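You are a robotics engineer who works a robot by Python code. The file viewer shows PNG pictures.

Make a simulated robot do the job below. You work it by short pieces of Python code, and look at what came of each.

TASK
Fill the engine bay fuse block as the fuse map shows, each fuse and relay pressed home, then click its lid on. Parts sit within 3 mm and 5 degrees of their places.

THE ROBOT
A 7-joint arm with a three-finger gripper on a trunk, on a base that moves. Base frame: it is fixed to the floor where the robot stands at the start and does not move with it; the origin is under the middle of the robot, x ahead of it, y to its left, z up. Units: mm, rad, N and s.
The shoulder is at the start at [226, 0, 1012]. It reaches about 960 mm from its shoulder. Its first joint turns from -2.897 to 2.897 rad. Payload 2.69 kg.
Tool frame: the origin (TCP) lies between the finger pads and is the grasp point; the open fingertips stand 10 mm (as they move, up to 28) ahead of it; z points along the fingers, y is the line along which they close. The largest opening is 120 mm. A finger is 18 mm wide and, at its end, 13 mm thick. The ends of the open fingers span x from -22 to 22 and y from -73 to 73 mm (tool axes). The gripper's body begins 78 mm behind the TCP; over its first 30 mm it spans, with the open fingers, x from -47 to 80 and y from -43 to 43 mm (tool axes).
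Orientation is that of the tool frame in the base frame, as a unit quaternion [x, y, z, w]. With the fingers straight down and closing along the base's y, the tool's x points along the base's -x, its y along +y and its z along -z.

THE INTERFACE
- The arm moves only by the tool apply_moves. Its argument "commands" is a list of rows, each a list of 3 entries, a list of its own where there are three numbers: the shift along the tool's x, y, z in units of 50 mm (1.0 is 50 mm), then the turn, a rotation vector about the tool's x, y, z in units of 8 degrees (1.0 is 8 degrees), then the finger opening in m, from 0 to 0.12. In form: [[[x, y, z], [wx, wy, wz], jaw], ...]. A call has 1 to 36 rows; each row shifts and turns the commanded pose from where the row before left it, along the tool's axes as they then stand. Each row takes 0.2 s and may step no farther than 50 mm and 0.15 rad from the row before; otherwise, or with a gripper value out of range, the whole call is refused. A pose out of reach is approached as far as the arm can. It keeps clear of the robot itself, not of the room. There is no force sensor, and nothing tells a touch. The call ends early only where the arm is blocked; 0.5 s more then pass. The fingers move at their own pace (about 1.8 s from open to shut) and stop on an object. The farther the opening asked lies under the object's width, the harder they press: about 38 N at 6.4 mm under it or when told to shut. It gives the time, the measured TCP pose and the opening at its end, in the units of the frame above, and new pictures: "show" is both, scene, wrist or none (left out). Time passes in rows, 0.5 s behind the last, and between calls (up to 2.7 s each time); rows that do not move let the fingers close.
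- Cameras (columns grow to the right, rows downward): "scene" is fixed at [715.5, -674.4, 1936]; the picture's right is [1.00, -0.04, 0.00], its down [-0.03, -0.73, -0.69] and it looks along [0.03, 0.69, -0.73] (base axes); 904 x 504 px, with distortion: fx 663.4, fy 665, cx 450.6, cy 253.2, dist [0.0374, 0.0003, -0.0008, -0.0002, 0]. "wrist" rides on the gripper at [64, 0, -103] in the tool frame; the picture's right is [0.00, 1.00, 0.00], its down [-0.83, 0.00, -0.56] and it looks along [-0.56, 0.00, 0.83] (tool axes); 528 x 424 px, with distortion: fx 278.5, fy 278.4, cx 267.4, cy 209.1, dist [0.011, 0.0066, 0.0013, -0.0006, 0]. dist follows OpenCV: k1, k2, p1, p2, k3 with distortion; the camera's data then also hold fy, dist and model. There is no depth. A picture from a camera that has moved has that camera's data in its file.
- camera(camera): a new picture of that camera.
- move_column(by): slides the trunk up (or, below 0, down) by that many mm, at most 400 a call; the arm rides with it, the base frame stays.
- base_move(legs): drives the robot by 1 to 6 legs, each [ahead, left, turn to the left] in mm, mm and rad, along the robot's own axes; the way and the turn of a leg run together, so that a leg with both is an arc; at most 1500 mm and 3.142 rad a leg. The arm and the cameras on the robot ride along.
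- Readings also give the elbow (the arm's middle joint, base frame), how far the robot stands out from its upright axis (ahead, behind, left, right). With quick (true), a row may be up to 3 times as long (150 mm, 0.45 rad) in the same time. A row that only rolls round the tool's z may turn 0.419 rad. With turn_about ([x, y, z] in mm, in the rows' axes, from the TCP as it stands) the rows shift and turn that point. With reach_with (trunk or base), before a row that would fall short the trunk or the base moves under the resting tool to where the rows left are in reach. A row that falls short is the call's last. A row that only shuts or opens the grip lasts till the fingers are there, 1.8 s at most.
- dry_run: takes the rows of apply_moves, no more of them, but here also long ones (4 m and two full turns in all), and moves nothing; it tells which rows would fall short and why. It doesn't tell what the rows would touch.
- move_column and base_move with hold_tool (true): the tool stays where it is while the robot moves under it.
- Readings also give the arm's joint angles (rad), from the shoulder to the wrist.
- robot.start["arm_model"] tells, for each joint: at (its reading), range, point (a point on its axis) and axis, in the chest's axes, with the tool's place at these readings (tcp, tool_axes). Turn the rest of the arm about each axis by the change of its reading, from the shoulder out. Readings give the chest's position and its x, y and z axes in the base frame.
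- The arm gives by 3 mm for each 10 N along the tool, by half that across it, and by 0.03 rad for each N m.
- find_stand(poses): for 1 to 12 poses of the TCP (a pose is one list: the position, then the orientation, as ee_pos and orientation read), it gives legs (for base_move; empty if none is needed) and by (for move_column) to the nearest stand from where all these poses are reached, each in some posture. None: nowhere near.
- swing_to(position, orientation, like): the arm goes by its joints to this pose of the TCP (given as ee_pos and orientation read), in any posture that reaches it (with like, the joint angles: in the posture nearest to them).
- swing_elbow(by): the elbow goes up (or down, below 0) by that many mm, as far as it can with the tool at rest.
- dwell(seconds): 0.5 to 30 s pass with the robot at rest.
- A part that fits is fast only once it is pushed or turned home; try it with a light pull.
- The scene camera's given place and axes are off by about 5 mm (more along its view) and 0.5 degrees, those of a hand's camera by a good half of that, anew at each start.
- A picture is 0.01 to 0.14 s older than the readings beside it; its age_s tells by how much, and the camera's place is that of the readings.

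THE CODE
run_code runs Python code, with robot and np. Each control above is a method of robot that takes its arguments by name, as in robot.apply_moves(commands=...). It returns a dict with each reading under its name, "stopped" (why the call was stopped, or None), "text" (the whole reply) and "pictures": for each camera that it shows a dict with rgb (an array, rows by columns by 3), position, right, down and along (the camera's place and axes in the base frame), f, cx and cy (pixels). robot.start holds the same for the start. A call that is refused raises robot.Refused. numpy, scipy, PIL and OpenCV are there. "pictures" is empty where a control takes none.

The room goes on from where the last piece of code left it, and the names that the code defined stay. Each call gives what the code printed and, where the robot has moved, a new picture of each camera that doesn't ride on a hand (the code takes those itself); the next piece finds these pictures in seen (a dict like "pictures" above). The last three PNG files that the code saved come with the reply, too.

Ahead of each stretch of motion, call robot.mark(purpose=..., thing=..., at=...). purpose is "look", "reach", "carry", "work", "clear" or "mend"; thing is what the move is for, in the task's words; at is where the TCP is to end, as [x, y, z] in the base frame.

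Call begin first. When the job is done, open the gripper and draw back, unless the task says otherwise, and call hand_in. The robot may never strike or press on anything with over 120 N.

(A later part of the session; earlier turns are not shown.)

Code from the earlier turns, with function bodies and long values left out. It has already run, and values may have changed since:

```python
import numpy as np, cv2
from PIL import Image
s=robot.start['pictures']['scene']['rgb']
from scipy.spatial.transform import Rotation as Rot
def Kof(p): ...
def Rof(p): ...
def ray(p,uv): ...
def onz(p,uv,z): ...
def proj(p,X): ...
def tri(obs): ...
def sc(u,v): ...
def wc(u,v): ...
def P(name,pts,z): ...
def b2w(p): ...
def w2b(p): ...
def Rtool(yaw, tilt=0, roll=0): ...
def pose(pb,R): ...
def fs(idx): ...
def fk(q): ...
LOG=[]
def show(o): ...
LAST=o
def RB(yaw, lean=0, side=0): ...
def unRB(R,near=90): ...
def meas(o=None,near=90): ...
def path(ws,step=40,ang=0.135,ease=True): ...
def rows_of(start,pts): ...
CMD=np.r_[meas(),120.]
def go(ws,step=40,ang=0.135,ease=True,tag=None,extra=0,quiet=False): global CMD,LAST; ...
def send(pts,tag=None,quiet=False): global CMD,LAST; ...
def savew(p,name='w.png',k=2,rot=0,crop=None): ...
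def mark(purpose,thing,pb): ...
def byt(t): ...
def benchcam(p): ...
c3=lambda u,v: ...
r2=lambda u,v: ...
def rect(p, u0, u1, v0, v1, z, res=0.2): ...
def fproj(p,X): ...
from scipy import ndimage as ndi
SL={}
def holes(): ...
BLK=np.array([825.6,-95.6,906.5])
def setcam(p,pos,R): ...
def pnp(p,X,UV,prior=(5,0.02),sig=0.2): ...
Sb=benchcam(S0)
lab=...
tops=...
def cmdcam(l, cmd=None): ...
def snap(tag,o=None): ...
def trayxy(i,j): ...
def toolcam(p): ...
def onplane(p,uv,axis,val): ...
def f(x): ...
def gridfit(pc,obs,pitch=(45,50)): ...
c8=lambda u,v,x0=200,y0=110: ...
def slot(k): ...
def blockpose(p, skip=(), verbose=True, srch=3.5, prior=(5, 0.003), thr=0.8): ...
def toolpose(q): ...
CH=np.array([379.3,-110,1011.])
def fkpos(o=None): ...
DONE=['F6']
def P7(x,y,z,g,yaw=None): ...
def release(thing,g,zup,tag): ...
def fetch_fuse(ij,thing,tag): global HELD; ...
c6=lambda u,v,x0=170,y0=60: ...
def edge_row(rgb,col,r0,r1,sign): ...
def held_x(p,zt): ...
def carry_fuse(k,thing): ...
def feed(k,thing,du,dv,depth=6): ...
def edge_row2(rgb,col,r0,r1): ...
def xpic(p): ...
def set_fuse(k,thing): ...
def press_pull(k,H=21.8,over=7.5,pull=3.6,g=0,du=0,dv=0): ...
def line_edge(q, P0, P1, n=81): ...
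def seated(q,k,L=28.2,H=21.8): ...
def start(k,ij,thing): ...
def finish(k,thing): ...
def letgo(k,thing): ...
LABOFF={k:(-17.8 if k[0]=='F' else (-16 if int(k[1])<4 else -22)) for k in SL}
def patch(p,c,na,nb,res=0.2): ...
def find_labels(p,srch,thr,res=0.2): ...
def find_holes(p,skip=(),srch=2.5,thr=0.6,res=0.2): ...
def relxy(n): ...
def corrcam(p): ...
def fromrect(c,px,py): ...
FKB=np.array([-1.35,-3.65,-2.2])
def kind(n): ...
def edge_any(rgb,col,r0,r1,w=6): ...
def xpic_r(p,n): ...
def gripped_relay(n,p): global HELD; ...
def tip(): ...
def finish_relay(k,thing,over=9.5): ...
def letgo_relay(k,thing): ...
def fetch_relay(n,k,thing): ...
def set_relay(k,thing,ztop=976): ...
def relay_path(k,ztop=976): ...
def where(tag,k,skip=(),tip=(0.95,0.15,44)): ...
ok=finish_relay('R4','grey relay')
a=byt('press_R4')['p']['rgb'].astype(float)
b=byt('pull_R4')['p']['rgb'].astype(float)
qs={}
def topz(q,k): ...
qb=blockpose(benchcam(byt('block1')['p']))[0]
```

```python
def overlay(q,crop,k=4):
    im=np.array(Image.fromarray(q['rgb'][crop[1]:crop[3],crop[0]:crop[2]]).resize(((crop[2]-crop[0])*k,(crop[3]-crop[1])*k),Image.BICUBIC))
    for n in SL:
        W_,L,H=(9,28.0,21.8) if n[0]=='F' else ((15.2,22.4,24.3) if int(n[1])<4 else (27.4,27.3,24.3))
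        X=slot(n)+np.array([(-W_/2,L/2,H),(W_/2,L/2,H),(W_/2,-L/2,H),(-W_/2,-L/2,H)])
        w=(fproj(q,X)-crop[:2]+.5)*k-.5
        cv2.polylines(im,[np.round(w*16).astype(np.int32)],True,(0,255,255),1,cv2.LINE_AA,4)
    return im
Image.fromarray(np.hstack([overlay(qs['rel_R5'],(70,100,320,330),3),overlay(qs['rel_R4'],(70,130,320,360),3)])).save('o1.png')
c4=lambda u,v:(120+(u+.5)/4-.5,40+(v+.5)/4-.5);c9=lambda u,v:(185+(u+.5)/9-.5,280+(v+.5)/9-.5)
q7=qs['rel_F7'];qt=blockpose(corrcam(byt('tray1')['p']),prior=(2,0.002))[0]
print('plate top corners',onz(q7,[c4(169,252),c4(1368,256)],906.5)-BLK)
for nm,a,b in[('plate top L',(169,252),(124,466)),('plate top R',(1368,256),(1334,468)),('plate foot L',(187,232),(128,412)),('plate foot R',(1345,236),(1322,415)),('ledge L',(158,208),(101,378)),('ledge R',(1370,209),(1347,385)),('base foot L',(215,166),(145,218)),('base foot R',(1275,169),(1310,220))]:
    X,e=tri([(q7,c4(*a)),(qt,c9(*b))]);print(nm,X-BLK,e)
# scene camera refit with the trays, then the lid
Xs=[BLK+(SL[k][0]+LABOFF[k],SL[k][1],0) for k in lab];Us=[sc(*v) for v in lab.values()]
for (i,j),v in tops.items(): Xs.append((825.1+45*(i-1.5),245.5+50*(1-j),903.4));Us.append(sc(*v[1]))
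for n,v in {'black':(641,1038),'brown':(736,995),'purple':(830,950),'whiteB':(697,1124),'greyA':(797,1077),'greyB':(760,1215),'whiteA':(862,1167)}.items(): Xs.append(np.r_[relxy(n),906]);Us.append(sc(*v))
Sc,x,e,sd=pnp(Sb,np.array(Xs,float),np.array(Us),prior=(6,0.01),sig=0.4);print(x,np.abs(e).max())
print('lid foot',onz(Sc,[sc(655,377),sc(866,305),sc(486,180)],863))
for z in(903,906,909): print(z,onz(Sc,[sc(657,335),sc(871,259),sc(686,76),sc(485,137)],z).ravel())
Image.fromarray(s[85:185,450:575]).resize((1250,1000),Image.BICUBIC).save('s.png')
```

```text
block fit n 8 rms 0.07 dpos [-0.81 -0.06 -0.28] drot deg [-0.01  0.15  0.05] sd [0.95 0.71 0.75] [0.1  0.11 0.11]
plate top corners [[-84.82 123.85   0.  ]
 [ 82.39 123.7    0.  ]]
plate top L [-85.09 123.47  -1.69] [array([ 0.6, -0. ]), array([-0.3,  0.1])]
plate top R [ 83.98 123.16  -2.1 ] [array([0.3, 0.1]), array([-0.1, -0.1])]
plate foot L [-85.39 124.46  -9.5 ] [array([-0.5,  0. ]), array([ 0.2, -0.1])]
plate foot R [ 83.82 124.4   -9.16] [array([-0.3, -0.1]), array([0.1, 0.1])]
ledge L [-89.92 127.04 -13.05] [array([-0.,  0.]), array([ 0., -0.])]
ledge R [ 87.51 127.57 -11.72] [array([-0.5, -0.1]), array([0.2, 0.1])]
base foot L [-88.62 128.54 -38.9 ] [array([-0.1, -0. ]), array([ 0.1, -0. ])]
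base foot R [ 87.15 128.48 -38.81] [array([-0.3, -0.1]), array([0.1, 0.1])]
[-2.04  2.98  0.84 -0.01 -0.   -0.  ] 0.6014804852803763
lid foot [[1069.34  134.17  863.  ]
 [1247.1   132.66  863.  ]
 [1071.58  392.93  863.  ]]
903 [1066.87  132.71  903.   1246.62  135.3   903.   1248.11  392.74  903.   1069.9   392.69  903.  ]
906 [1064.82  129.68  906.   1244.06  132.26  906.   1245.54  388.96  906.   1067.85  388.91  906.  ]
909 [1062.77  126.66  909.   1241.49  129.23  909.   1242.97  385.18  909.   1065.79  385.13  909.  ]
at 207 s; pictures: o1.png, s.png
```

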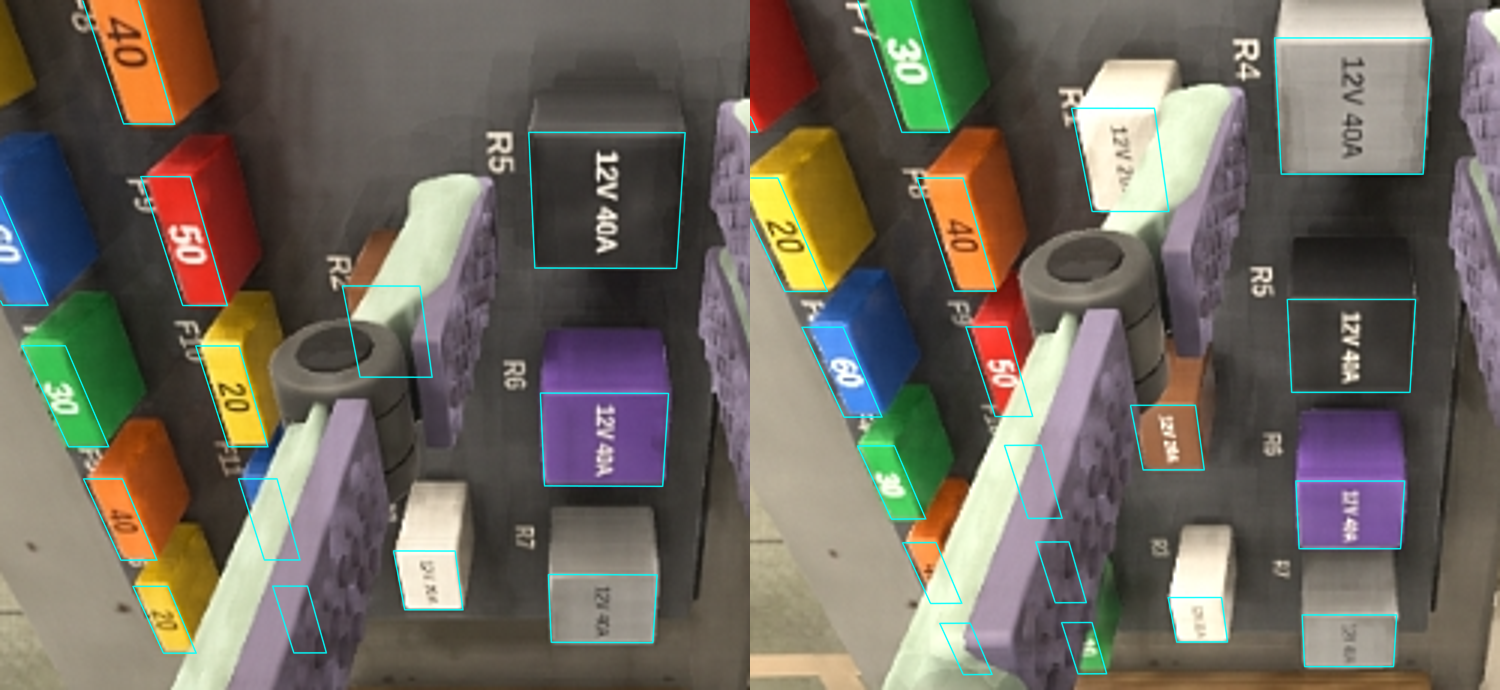

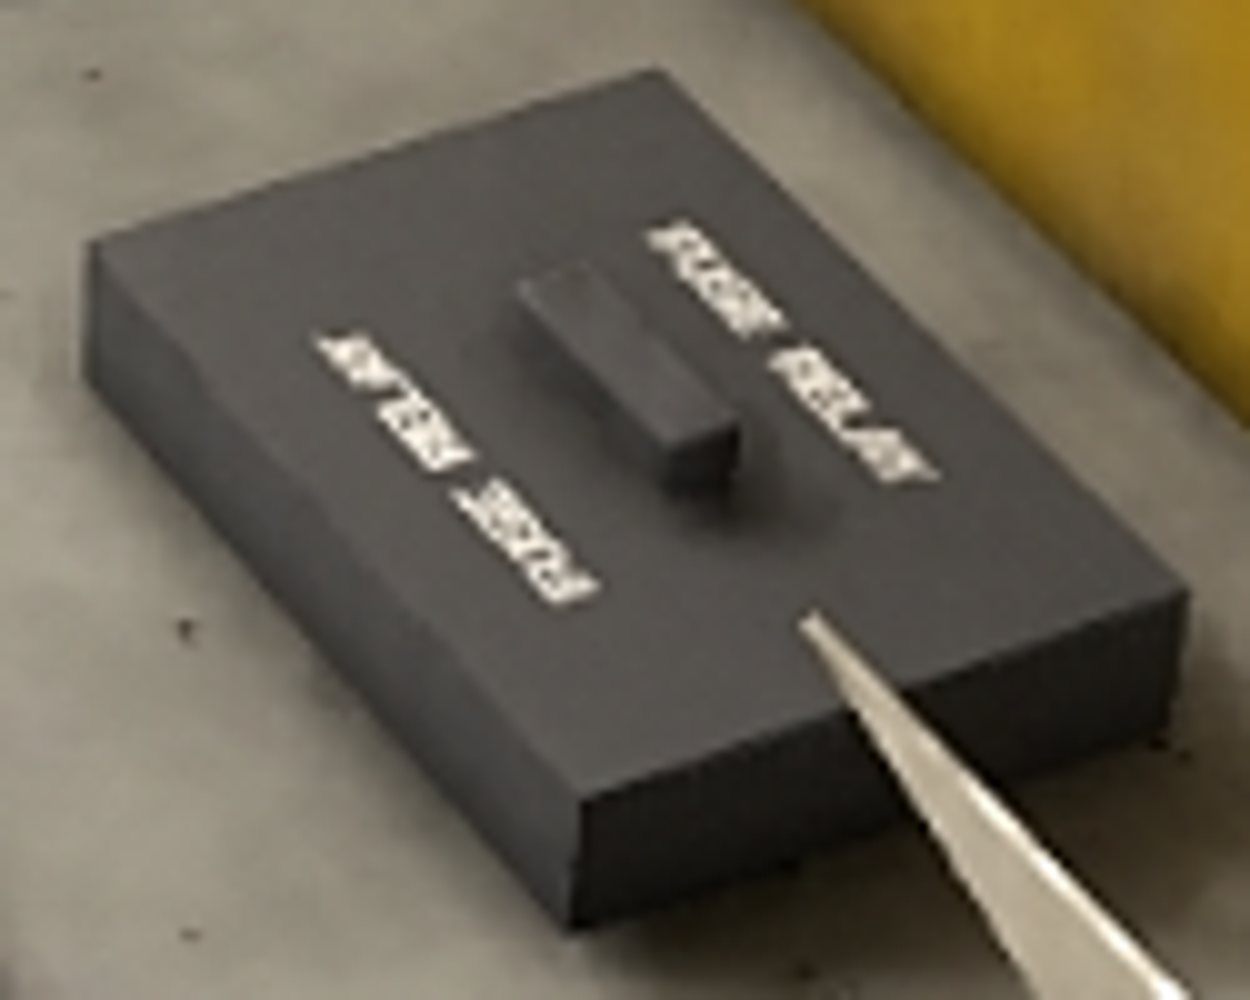

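```python
CMD_OLD=CMD.copy();M_OLD=meas();print(M_OLD,LAST['robot x, y, heading'])
mark('reach','lid',CMD[:3]+(35,235,0))
o=robot.base_move(legs=[[35.0,235.0,0.0]]);LAST=o;print(o['text']);show(o)
CMD=np.r_[meas()-(M_OLD-CMD_OLD[:6]),CMD_OLD[6]];print(CMD,CMD-CMD_OLD)
p=snap('base2');savew(p,'w1.png',k=3)
```

```text
[881.28  -9.21 969.5   89.81  -0.06   0.1 ] [277.3, 6.1, 0.437]
time_s: 209.2
ee_pos: [733.1, 592.5, 969.2]
orientation: [0.539, 0.842, 0.0, -0.001]
grip_width: 36.1
joint angles: [0.843, 1.96, -1.288, 1.97, -1.103, 1.662, -0.36]
elbow: [729.8, 232.7, 1156.3]
trunk travel left (down, up): [-588.0, 26.0]
robot x, y, heading: [207.2, 236.3, 0.437]
stands out: [674.0, 306.0, 306.0, 306.0]
chest position: [320.8, 290.1, 1011.1]
chest axes: [[0.9053, 0.4247, 0.0], [-0.4247, 0.9053, 0.0002], [0.0, -0.0002, 1.0]]
t 209.2 stopped None | bench tcp [914.82 227.17 969.2 ] grip 36.1
  yaw 89.75 tool z (bench) [  -0.11    0.17 -100.  ] q [0.843, 1.96, -1.288, 1.97, -1.103, 1.662, -0.36] elbow [ 759.77  -97.53 1156.3 ] chest [ 413.35  127.34 1011.1 ]
[912.99 226.22 968.03  89.79   0.     0.    36.5 ] [ 33.54 236.37  -0.3   -0.06   0.     0.     0.  ]
at 209 s; pictures: scene, w1.png
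```

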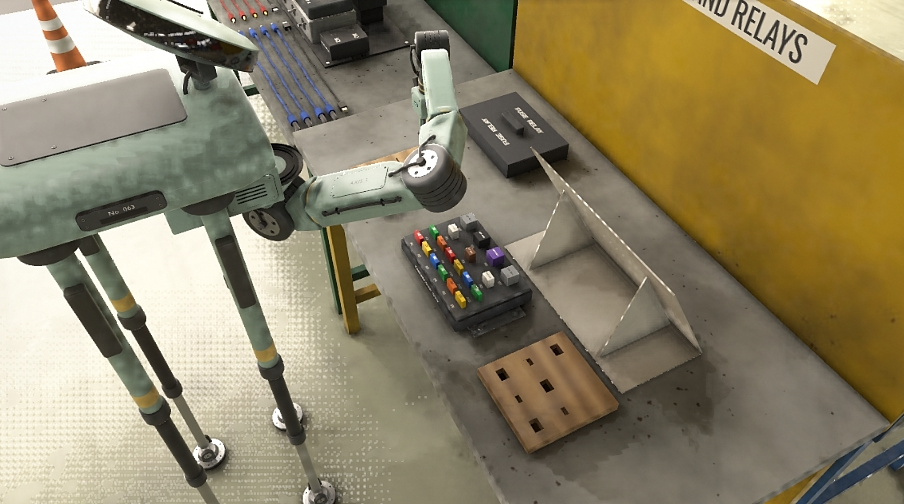

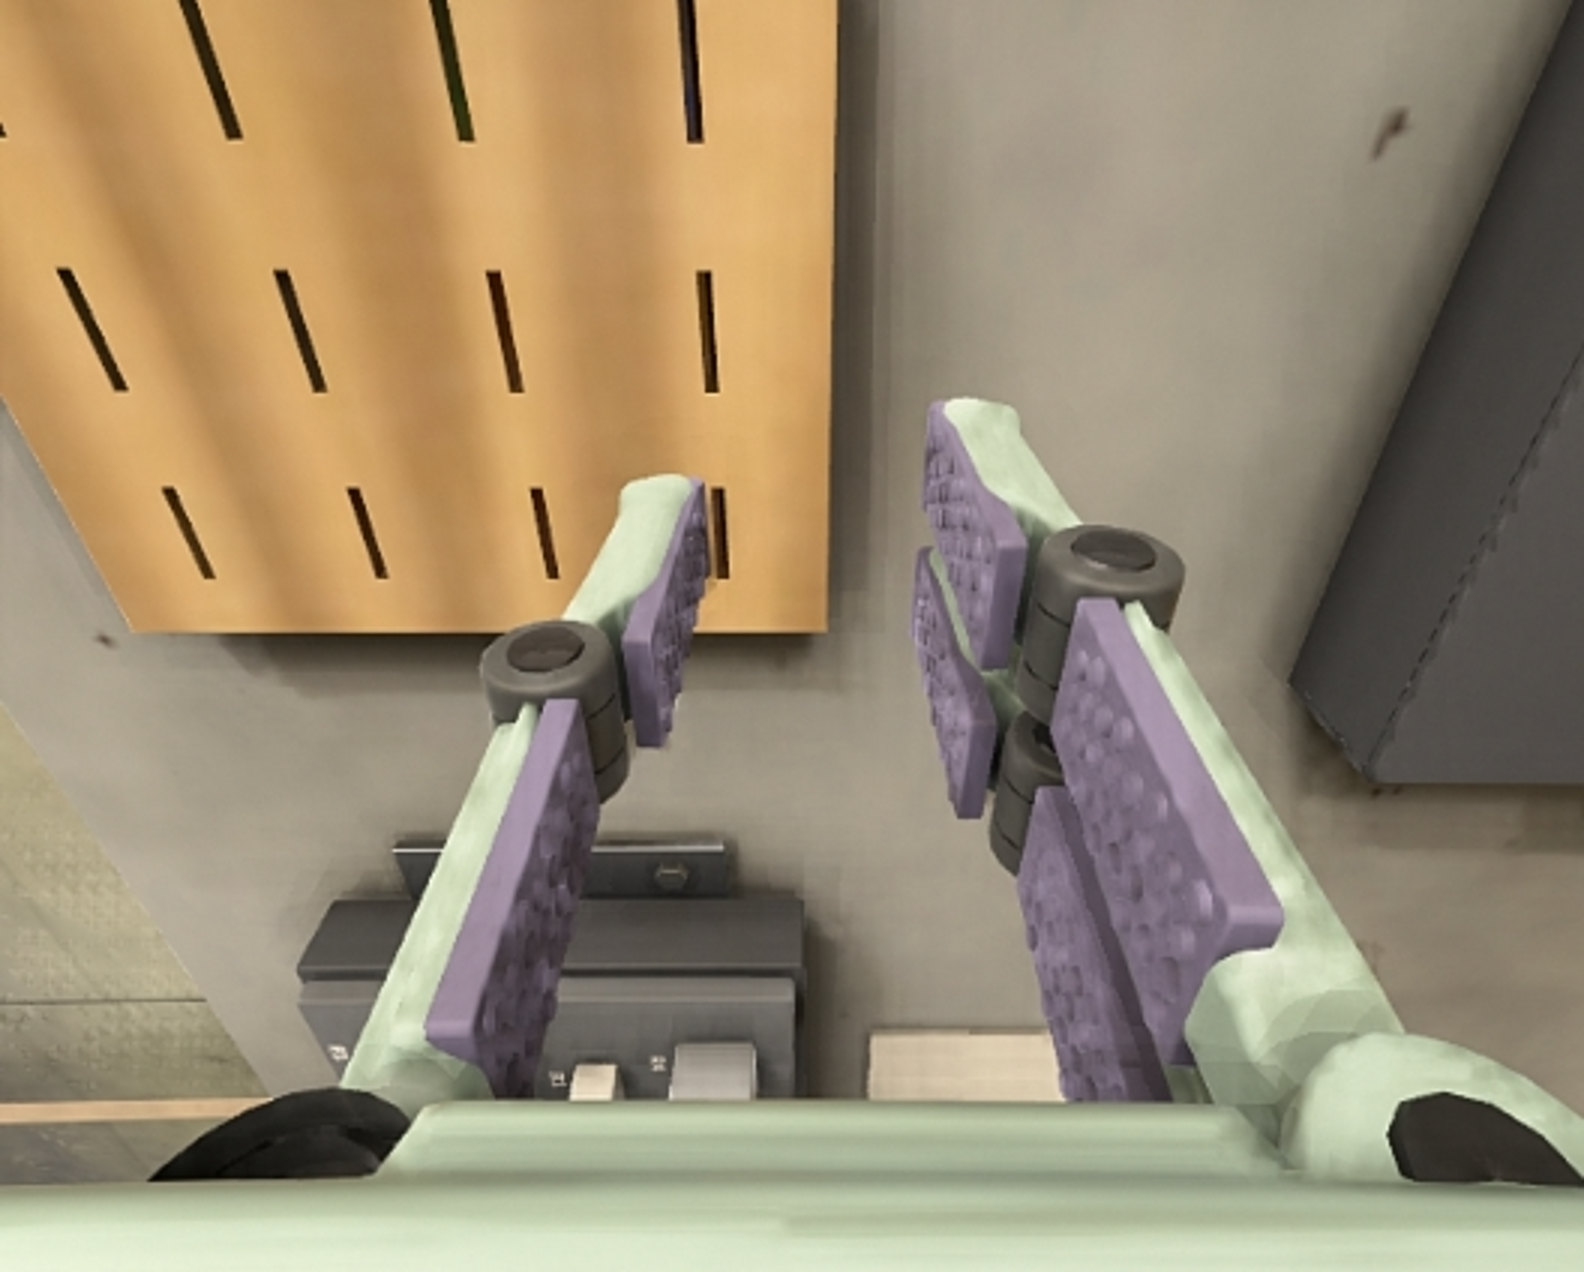

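```python
CH=CH+np.array([33.8,236.8,0])
x,y=1157.9-2.3,263.4-2.4
W=[P7(1030,246,985,46),P7(1135,259,983,46),P7(x,y,970,46)]
chk=np.r_[path([CMD]+W,step=44),[P7(x,y,935,46),P7(x,y,970,46),P7(x-10,y,1005,46)]]
d=robot.dry_run(commands=rows_of(CMD,chk));print(d['text'])
if 'every row' in d['text']:
    mark('reach','lid',(x,y,935))
    p=go(W,step=44,tag='hov_lid');show(LAST);savew(p,'w1.png',k=3)
```

```text
every row is in reach
t 211.1 n 7 stopped None meas [1157.08  261.39  970.2    89.65   -0.41    0.01] err [ 1.48  0.39  0.2  -0.2  -0.41  0.01] grip 45.3
t 211.1 stopped None | bench tcp [1157.08  261.39  970.2 ] grip 45.3
  yaw 89.65 tool z (bench) [  -0.72    0.02 -100.  ] q [0.23, 1.888, -1.576, 0.824, -1.326, 1.785, -0.944] elbow [ 854.73   86.25 1122.2 ] chest [ 413.33  127.79 1011.1 ]
at 211 s; pictures: scene, w1.png
```

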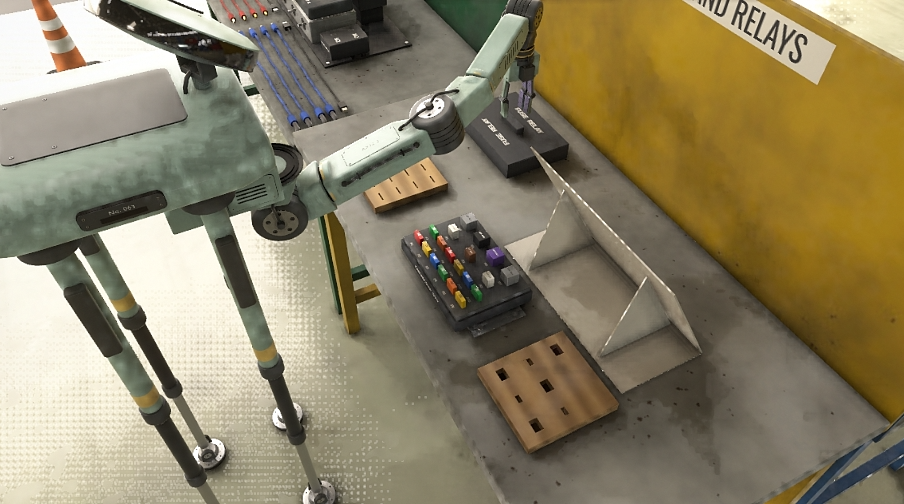

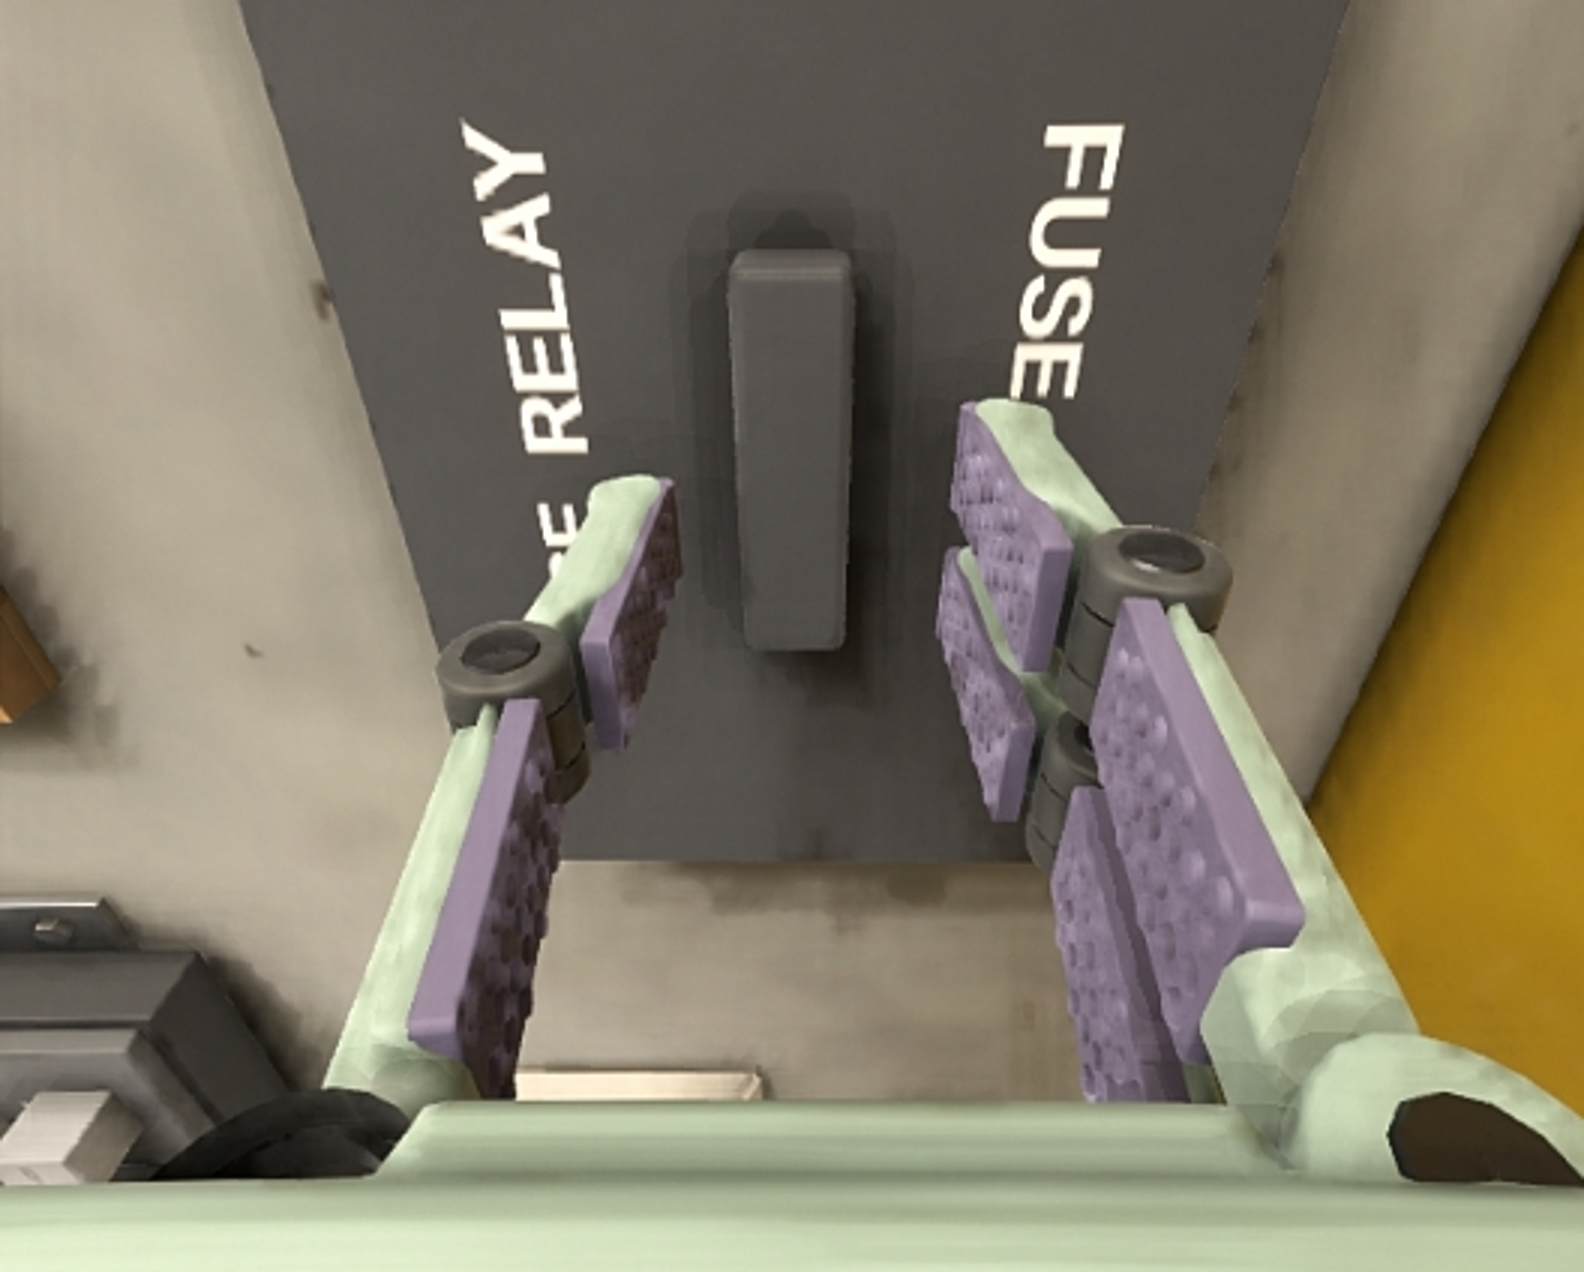

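```python
def bestcam(l):
    c=corrcam(l['p']);t,Rt=toolpose(c)
    tfk=fk(np.array(l['q']))[0]+CH-FKB-np.array([0.6,-0.3,0.5]);tee=BLK+Rot.from_euler('z',-0.17,degrees=True).apply(w2b(l['pos'])-BLK)+EEB
    print(l['tag'],'cam',t-l['cmd'][:3],'fk',tfk-l['cmd'][:3],'ee',tee-l['cmd'][:3],np.round(unRB(Rt),2))
    return setcam(c,c['position']+(tfk+tee-2*t)/3,Rof(c))
# bias of the readings against the block frame, from the pictures taken at the block
D=[];E=[];RR=[]
for l in LOG:
    a=l['tag'].split('_')
    if a[0] in('rel','in') and a[1] in DONE[:-1]:
        k=a[1];q=blockpose(benchcam(l['p']),skip=DONE[:DONE.index(k)+1],srch=4.5,verbose=False)[0];t=toolpose(q)[0]
        D.append(t-toolpose(corrcam(l['p']))[0]);E.append(t-(BLK+Rot.from_euler('z',-0.17,degrees=True).apply(w2b(l['pos'])-BLK)))
        RR.append(Rot.from_matrix(Rof(q).T@Rof(corrcam(l['p']))).as_rotvec())
EEB=np.mean(E,0);print(np.mean(D,0),np.std(D,0),EEB,np.std(E,0),np.degrees(np.mean(RR,0)),np.degrees(np.std(RR,0)))
pl=bestcam(byt('hov_lid'));pb2=bestcam(byt('base2'))
c10=lambda u,v:(450+(u+.5)/10-.5,85+(v+.5)/10-.5)
print('F corner',tri([(pl,c3(1124,125)),(Sc,c10(685,220))]))
print('Y tip',tri([(pl,c3(462,120)),(Sc,c10(314,343))]))
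print('handle far',tri([(pl,c3(796,649)),(Sc,c10(702,430))]),'near',tri([(pl,c3(791,277)),(Sc,c10(552,274))]))
for z in(902,904,906):
    L_=onz(pl,[c3(240,0),c3(438,655)],z);R_=onz(pl,[c3(1351,0),c3(1196,527)],z);F_=onz(pl,[c3(565,860),c3(1025,861)],z)
    print(z,'left',L_[:,:2].ravel(),'right',R_[:,:2].ravel(),'far',F_[:,:2].ravel(),'| from base2',onz(pb2,[c3(1372,781),c3(1584,345)],z)[:,:2].ravel())
print('foot',[(z,onz(pb2,[c3(1291,686),c3(1578,0)],z)[:,:2].ravel()) for z in(862,864,866)])
for z in(922,926,930): print(z,onz(pl,[c3(728,277),c3(855,277),c3(845,649),c3(746,649)],z)[:,:2].ravel())
print('tray slots',onz(pb2,[c3(708,332),c3(505,331),c3(301,330),c3(92,329),c3(721,533),c3(189,532)],881.7))
```

```text
[ 0.07 -0.03  0.08] [0.73 0.58 0.69] [1.33 1.8  1.13] [0.74 0.7  0.56] [ 0.02 -0.03 -0.01] [0.06 0.07 0.05]
hov_lid cam [3.62 0.75 2.73] fk [3.3  1.68 2.56] ee [3.87 1.21 1.33] [89.85 -0.42 -0.04]
base2 cam [2.68 2.   2.02] fk [2.69 3.1  3.36] ee [4.12 2.48 2.3 ] [89.81 -0.16 -0.23]
F corner (array([1210.32,  318.95,  911.37]), [array([-0.5, -0.2]), array([ 0.1, -0. ])])
Y tip (array([1098.85,  319.94,  907.79]), [array([-1.2, -0.9]), array([0.2, 0.1])])
handle far (array([1155.23,  222.48,  925.76]), [array([-0.5, -0.3]), array([ 0.2, -0. ])]) near (array([1155.46,  297.94,  925.02]), [array([0.3, 0.2]), array([-0.1,  0. ])])
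902 left [1065.14  335.59 1064.34  203.47] right [1246.46  335.21 1246.6   239.85] far [1084.26  126.81 1223.96  127.11] | from base2 [1071.91  127.91 1068.42  246.45]
904 left [1066.22  335.49 1065.43  204.91] right [1245.44  335.11 1245.58  240.86] far [1085.13  129.14 1223.2   129.43] | from base2 [1070.07  129.85 1066.62  247.01]
906 left [1067.31  335.39 1066.52  206.34] right [1244.42  335.02 1244.55  241.87] far [1085.99  131.46 1222.44  131.75] | from base2 [1068.23  131.8  1064.82  247.57]
foot [(862, array([1068.29,  130.01, 1067.81,  302.09])), (864, array([1066.83,  131.56, 1066.36,  302.01])), (866, array([1065.37,  133.12, 1064.9 ,  301.93]))]
922 [1144.48  297.45 1166.18  297.43 1166.42  219.63 1144.36  219.57]
926 [1144.85  298.22 1165.98  298.21 1166.22  222.45 1144.73  222.4 ]
930 [1145.22  299.   1165.78  298.99 1166.01  225.27 1145.1   225.22]
tray slots [[893.24 244.78 881.7 ]
 [848.3  245.02 881.7 ]
 [803.48 245.16 881.7 ]
 [758.29 245.11 881.7 ]
 [893.19 194.8  881.7 ]
 [758.39 195.26 881.7 ]]
at 211 s; pictures: none, as the robot has not moved
```

```python
x,y=1155.4-3.0,260.2-1.8
YAW=89.95
p=send([P7(x,y,956,40),P7(x,y,941,38),P7(x,y,934.5,38),P7(x,y,934.5,0)],tag='grip_lid');savew(p,'w1.png',k=3)
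pg=bestcam(byt('grip_lid'))
```

```text
t 212.9 n 4 stopped None meas [1154.21  258.09  936.1    89.65   -0.32    0.07] err [ 1.81 -0.31  1.6  -0.3  -0.32  0.07] grip 21.8
grip_lid cam [2.86 0.9  2.19] fk [3.04 1.44 3.49] ee [4.19 0.51 2.73] [89.89 -0.29 -0.17]
at 213 s; pictures: scene, w1.png
```

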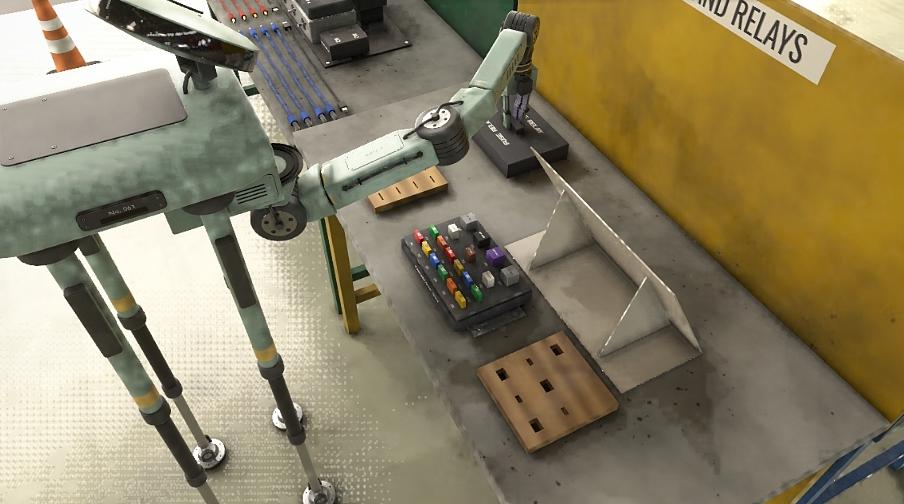

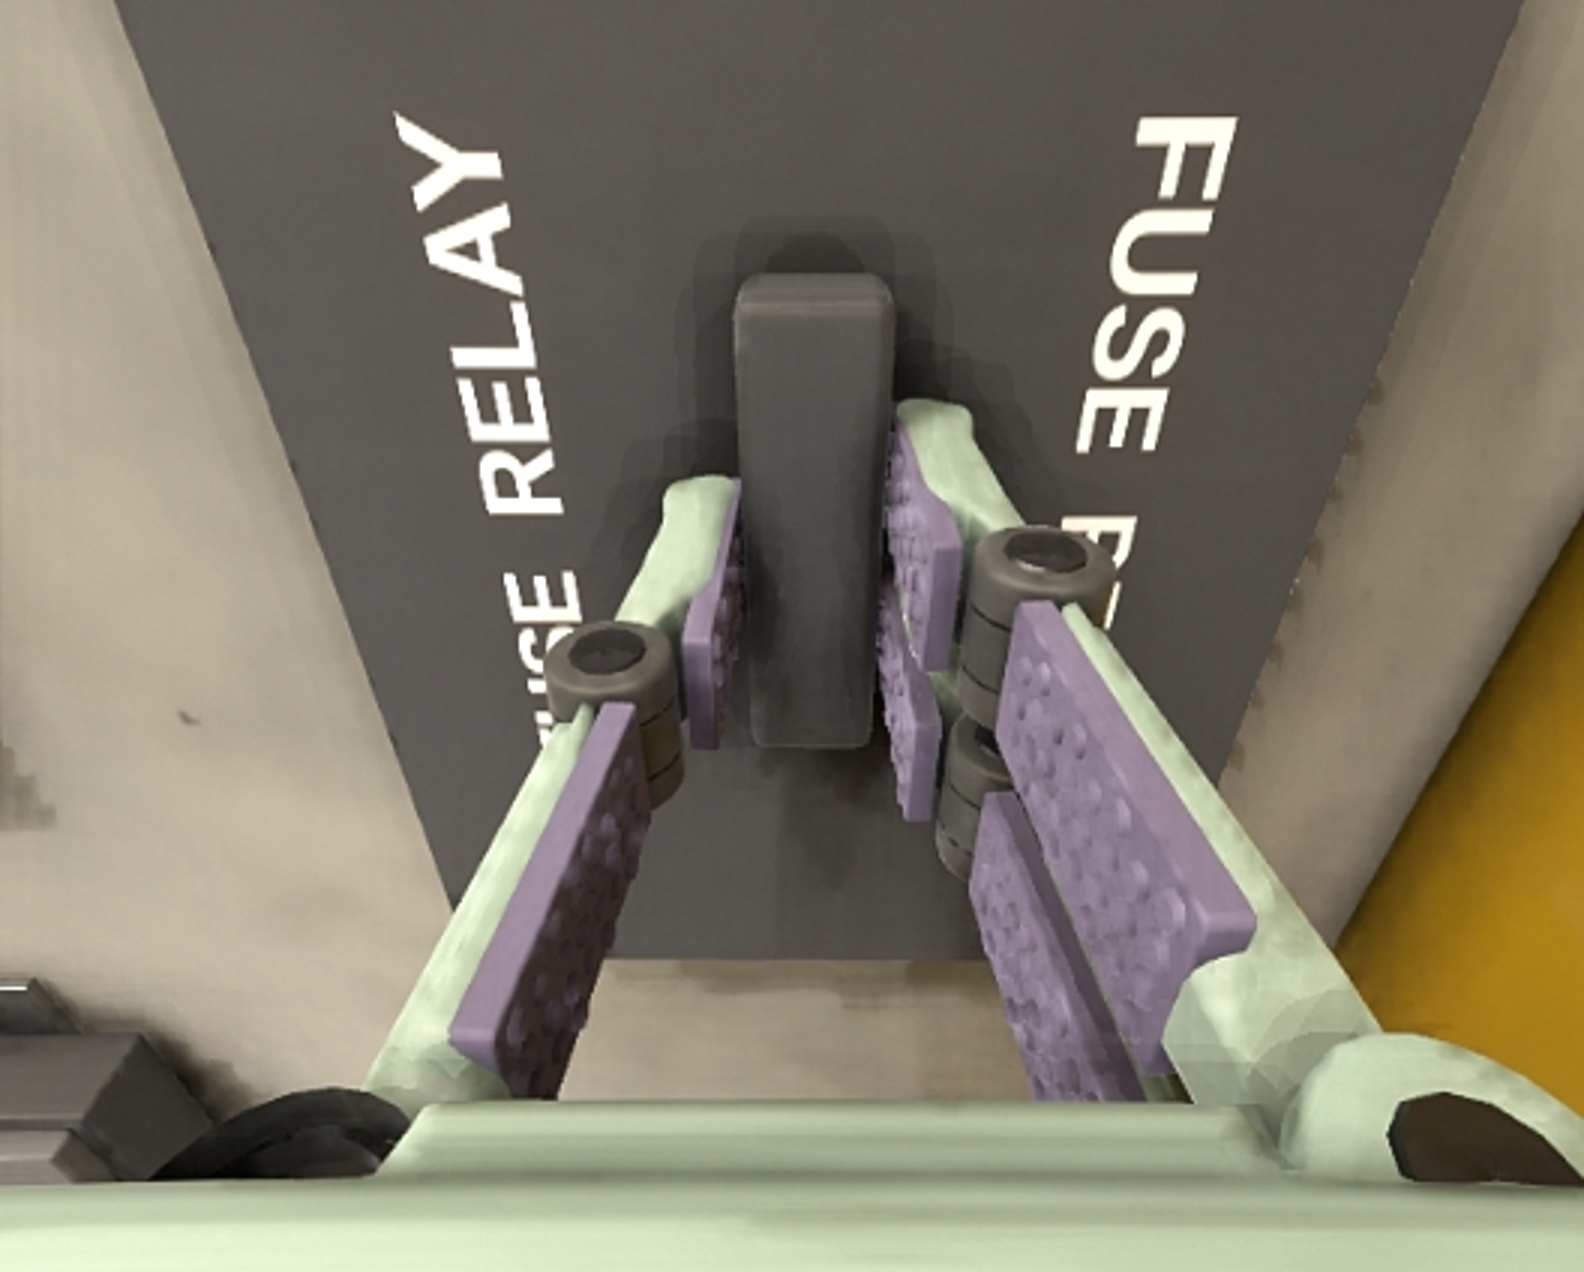

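```python
def edge_pts(q,P0,P1,nrm,n=25,half=5):
    out=[]
    for t in np.linspace(0,1,n):
        c=(1-t)*np.array(P0,float)+t*np.array(P1,float);ss=np.linspace(-half,half,101)
        X=c+np.outer(ss,nrm);w=fproj(q,X).astype(np.float32)
        g=cv2.remap(cv2.cvtColor(q['rgb'],cv2.COLOR_RGB2GRAY).astype(np.float32),w[None,:,0],w[None,:,1],cv2.INTER_LINEAR)[0]
        d=abs(ndi.gaussian_filter1d(g,4,order=1));out.append(X[d.argmax()])
    return np.array(out)
def lid_edges(q,c,z,far=(-25,25)):
    Lf=edge_pts(q,(c[0]-89,c[1]+65,z),(c[0]-89,c[1]-45,z),(1,0,0));Rg=edge_pts(q,(c[0]+89,c[1]+65,z),(c[0]+89,c[1]-15,z),(1,0,0));Fa=edge_pts(q,(c[0]+far[0],c[1]-129,z),(c[0]+far[1],c[1]-129,z),(0,1,0),half=8)
    a=np.polyfit(Lf[:,1]-c[1],Lf[:,0],1);b=np.polyfit(Rg[:,1]-c[1],Rg[:,0],1);f=np.polyfit(Fa[:,0]-c[0],Fa[:,1],1)
    print('z',z,'centre u %.2f width %.2f yaw L %.2f R %.2f far v %.2f yaw %.2f'%((a[1]+b[1])/2,b[1]-a[1],-np.degrees(a[0]),-np.degrees(b[0]),f[1],np.degrees(f[0])))
def lid_sym(q,c,z):
    # E and R of the right print against the turned left print
    T=patch(q,np.array([c[0]+48,c[1]+22,z]),50,70);I=patch(q,np.array([c[0]-48,c[1]-22,z]),50+25,70+25)
    T=T[:,:55];I=I[::-1,::-1][:,:55+50]
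    M=cv2.matchTemplate(np.ascontiguousarray(I),np.ascontiguousarray(T),cv2.TM_CCOEFF_NORMED);i,l=np.unravel_index(M.argmax(),M.shape)
    print('   print centre',c[0]-(i-25)*0.1,c[1]-(l-25)*0.1,M.max())
tg,Rg_=toolpose(pg);print(tg)
for z in(904,905,906):
    lid_edges(pg,(1155.4,260),z,(-45,35));lid_sym(pg,(1155.4,260),z)
    lid_edges(pl,(1155.4,260),z,(-45,35))
for z in(925,927,929): print(z,onz(pg,[c3(735,312),c3(896,312),c3(873,747),c3(752,746)],z)[:,:2].ravel())
Image.fromarray(rect(pg,1055,1255,120,340,905,0.2)).save('r1.png')
```

```text
[1155.76  259.35  937.3 ]
z 904 centre u 1156.10 width 180.70 yaw L -0.12 R 0.60 far v 128.31 yaw 1.14
   print centre 1155.6000000000001 258.0 0.9828617
z 904 centre u 1155.87 width 180.23 yaw L 0.00 R 0.38 far v 127.80 yaw -0.18
z 905 centre u 1156.12 width 179.46 yaw L -0.14 R 0.69 far v 129.25 yaw -0.19
   print centre 1155.6000000000001 258.5 0.9829074
z 905 centre u 1155.91 width 179.29 yaw L -0.06 R 0.54 far v 127.68 yaw 0.50
z 906 centre u 1155.97 width 177.88 yaw L -0.15 R 0.47 far v 130.69 yaw -0.21
   print centre 1155.6000000000001 259.0 0.9837129
z 906 centre u 1156.07 width 178.73 yaw L 0.12 R 0.56 far v 127.62 yaw 0.08
925 [1145.25  297.63 1166.35  297.62 1166.72  221.63 1144.72  221.82]
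927 [1145.41  298.1  1166.15  298.09 1166.51  223.43 1144.9   223.61]
929 [1145.58  298.57 1165.94  298.56 1166.3   225.23 1145.08  225.41]
at 213 s; pictures: r1.png
```

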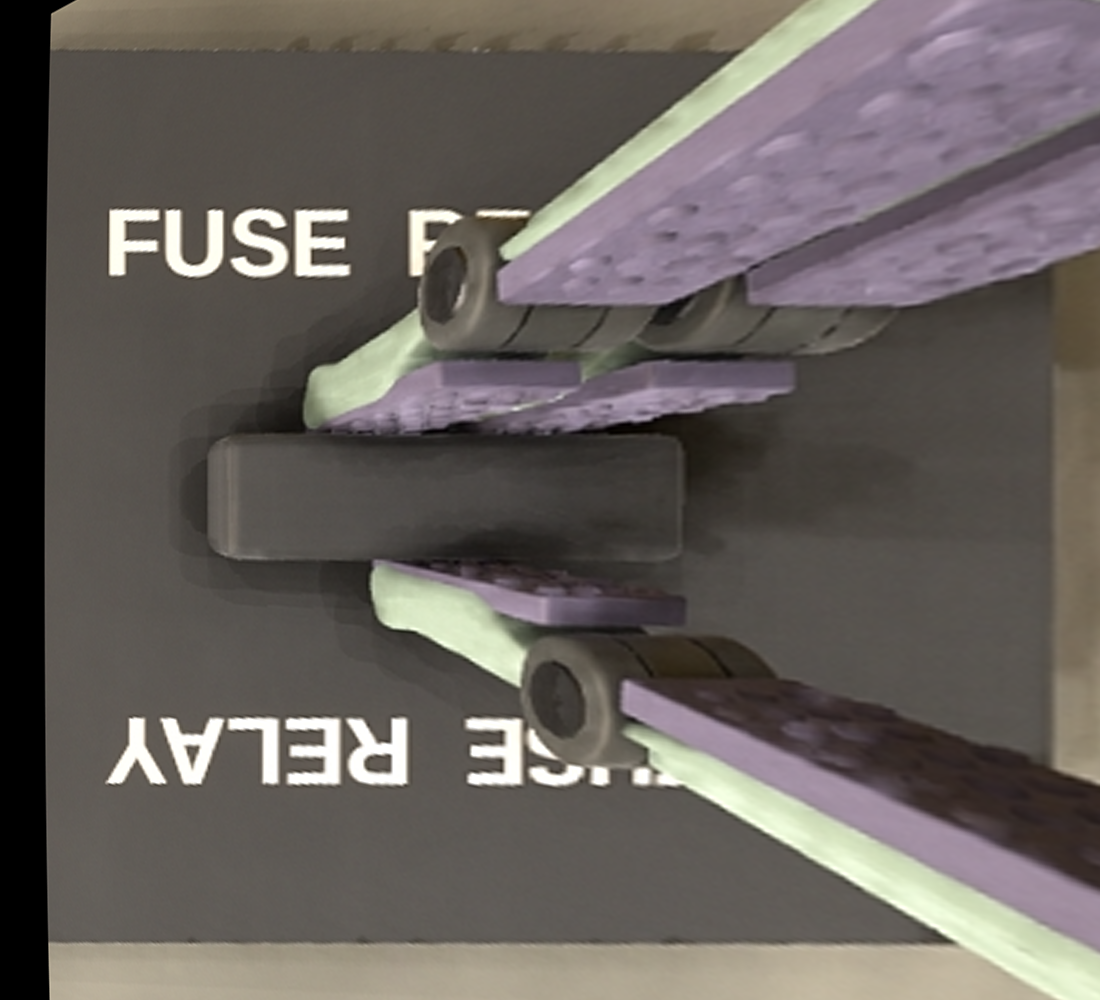

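```python
YAW=89.85
LID=np.array([-0.25,0.0,31.1]);LH=41.0
BC=np.array([824.65,-95.6])
OFFL=np.array([2.5,2.2,1.5])
x,y,z=CMD[:3]
tx,ty=BC-OFFL[:2]-(LID[1],LID[0])
W=[P7(x-2,y,965,0),P7(1095,250,1005,0),P7(935,172,1020,0),P7(840,62,1021,0),P7(tx+1,-50,1021,0),P7(tx,ty+2,1012,0),P7(tx,ty,1000,0)]
pts=np.r_[[P7(x,y,941,0)],path([P7(x,y,941,0)]+W,step=36,ease=False),[P7(tx,ty,990,0),P7(tx,ty,984.5,0),P7(tx,ty,982.5,0)]]
print(len(pts),pts[:,:3].round(0).tolist())
d=robot.dry_run(commands=rows_of(CMD,pts));print(d['text'])
if 'every row' in d['text']:
    mark('carry','lid',(tx,ty,975))
    p=send(pts,tag='hov_blk');show(LAST);savew(p,'w1.png',k=3)
    ph=bestcam(byt('hov_blk'));t,Rt=toolpose(ph);print('lid centre - block',t+Rt@(LID+(0,0,LH))-np.r_[BC,906.5])
```

```text
21 [[1152.0, 258.0, 941.0], [1146.0, 258.0, 975.0], [1119.0, 254.0, 996.0], [1086.0, 248.0, 1007.0], [1053.0, 237.0, 1012.0], [1021.0, 223.0, 1015.0], [990.0, 207.0, 1018.0], [960.0, 189.0, 1019.0], [931.0, 169.0, 1020.0], [904.0, 147.0, 1020.0], [878.0, 123.0, 1021.0], [856.0, 96.0, 1021.0], [841.0, 64.0, 1021.0], [833.0, 30.0, 1021.0], [827.0, -4.0, 1021.0], [824.0, -39.0, 1021.0], [823.0, -74.0, 1019.0], [822.0, -98.0, 1000.0], [822.0, -98.0, 990.0], [822.0, -98.0, 984.0], [822.0, -98.0, 982.0]]
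every row is in reach
t 217.5 n 21 stopped None meas [822.82 -98.13 984.7   89.65  -0.25  -0.03] err [ 0.67 -0.58  2.2  -0.2  -0.25 -0.03] grip 21.8
t 217.5 stopped None | bench tcp [822.82 -98.13 984.7 ] grip 21.8
  yaw 89.65 tool z (bench) [  -0.44   -0.04 -100.  ] q [1.737, 1.888, -1.171, 2.042, -1.1, 1.763, -1.148] elbow [ 490.8  -210.55 1135.6 ] chest [ 414.29  127.01 1012.1 ]
hov_blk cam [1.94 1.68 3.68] fk [0.72 2.16 3.5 ] ee [1.99 1.23 3.33] [89.94 -0.28 -0.25]
lid centre - block [-1.3  -0.83  7.4 ]
at 218 s; pictures: scene, w1.png
```

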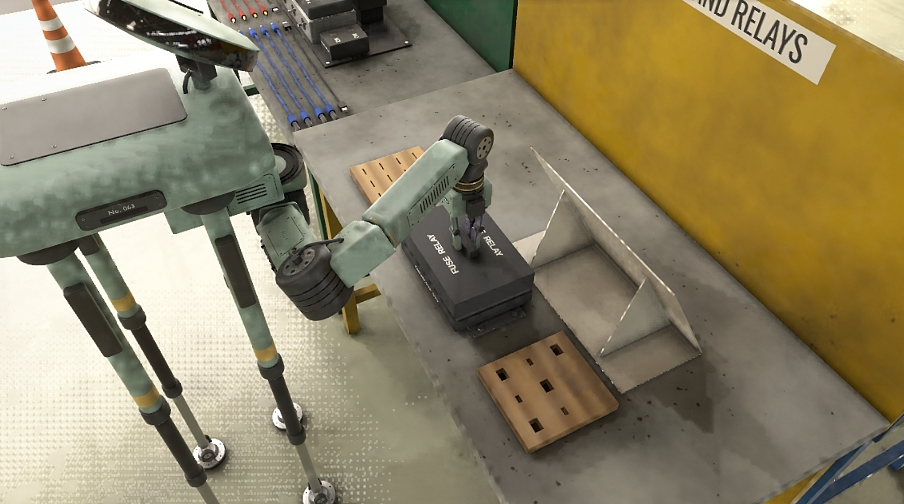

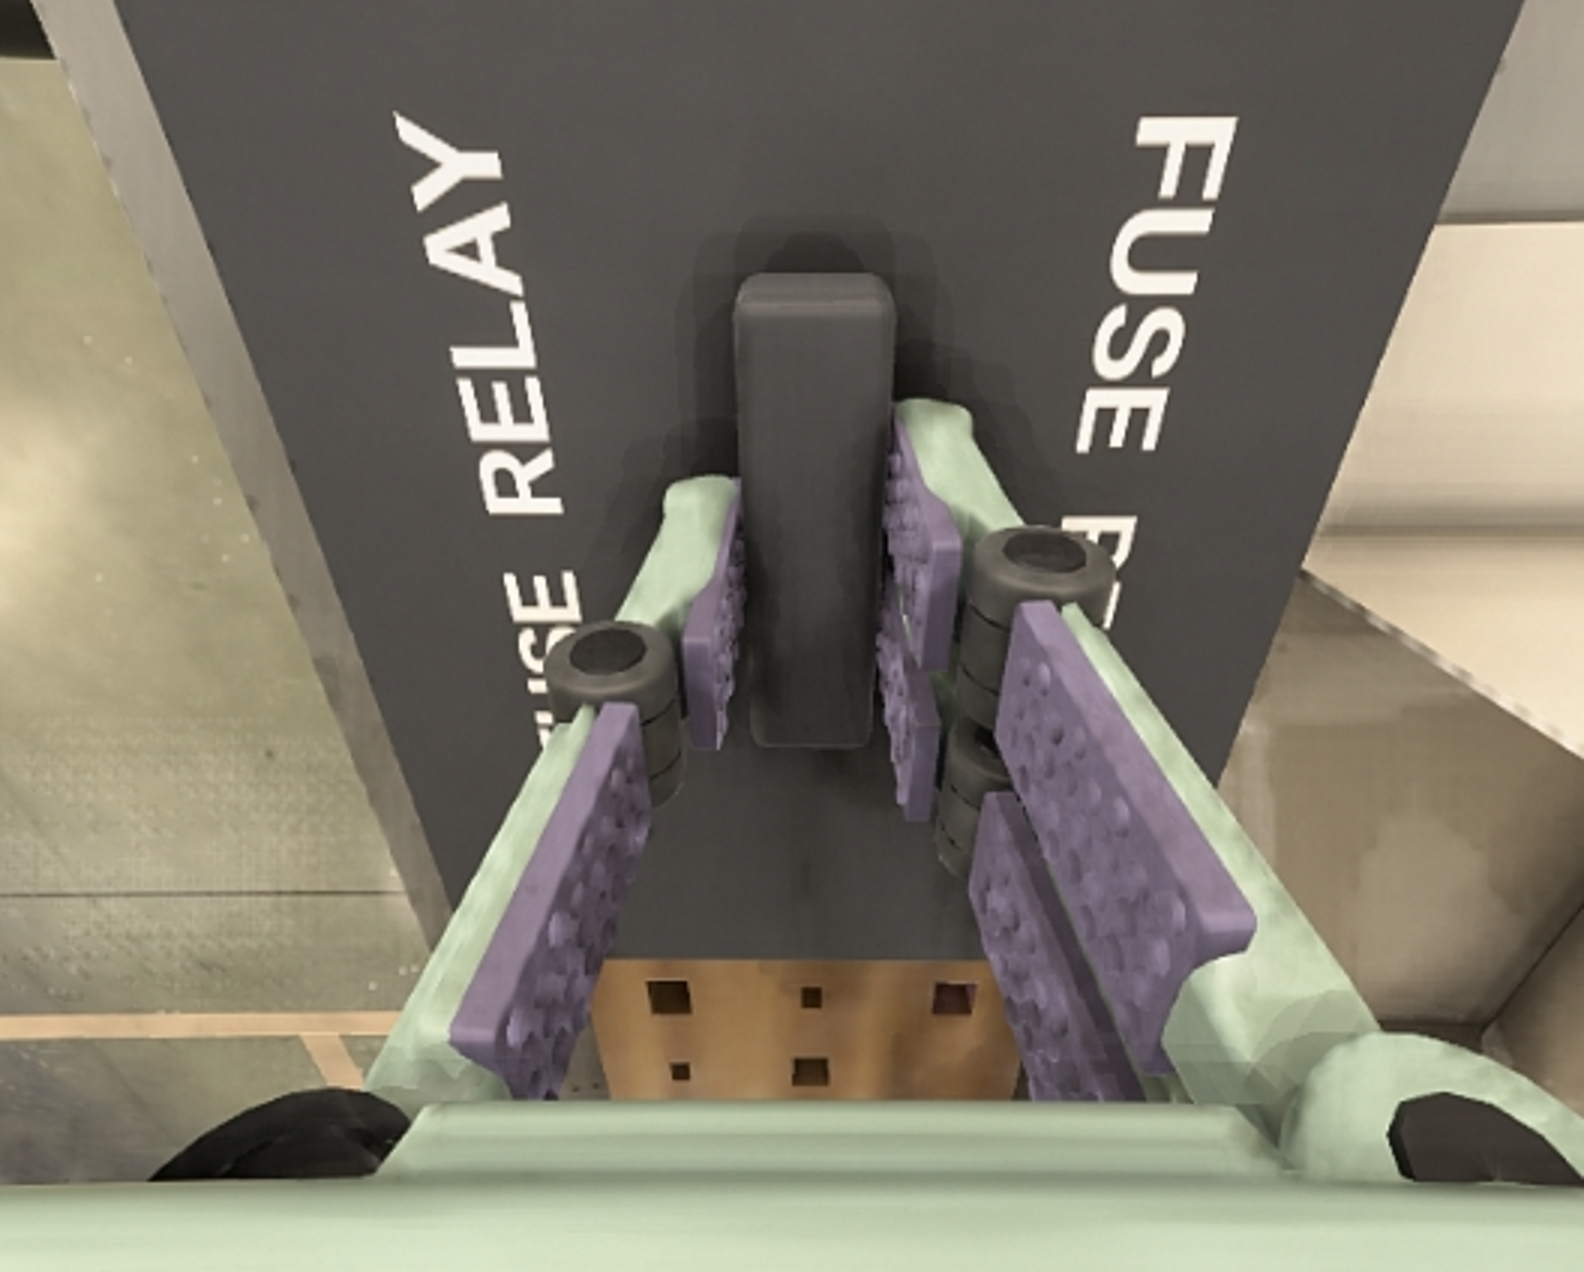

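```python
print(onz(ph,[c3(669.5,997),c3(811,998),c3(954,998.5),c3(680.5,1071.5),c3(810.5,1072)],881.7)-np.array([np.r_[relxy(n),881.7] for n in('black','brown','purple','whiteB','greyA')]))
s3=robot.camera(camera='scene')['pictures']['scene']['rgb']
k=9;cr=(395,195,545,345)
im=np.array(Image.fromarray((255*(s3[cr[1]:cr[3],cr[0]:cr[2]]/255.)**0.6).astype(np.uint8)).resize((150*k,150*k),Image.BICUBIC))
def drawbox(im,c,z,col,hw=(88.6,128.4)):
    X=np.array([(c[0]+a*hw[0],c[1]+b*hw[1],z) for a,b in((-1,-1),(1,-1),(1,1),(-1,1))])
    for w in (fproj(Sc,X)-cr[:2]+.5)*k-.5: cv2.circle(im,tuple(np.round(w).astype(int)),4,col,1,cv2.LINE_AA)
zt=(t+Rt@LID)[2]
drawbox(im,BC,zt,(0,255,255));drawbox(im,BC,zt-LH,(0,255,0));drawbox(im,BC,896.5,(255,0,0));drawbox(im,BC,866,(255,255,0))
Image.fromarray(im).save('s.png')
```

```text
[[ 1.03 -0.05  0.  ]
 [ 0.68 -0.54  0.  ]
 [ 0.93 -0.42  0.  ]
 [ 0.93 -0.32  0.  ]
 [ 0.7  -0.49  0.  ]]
at 218 s; pictures: s.png
```

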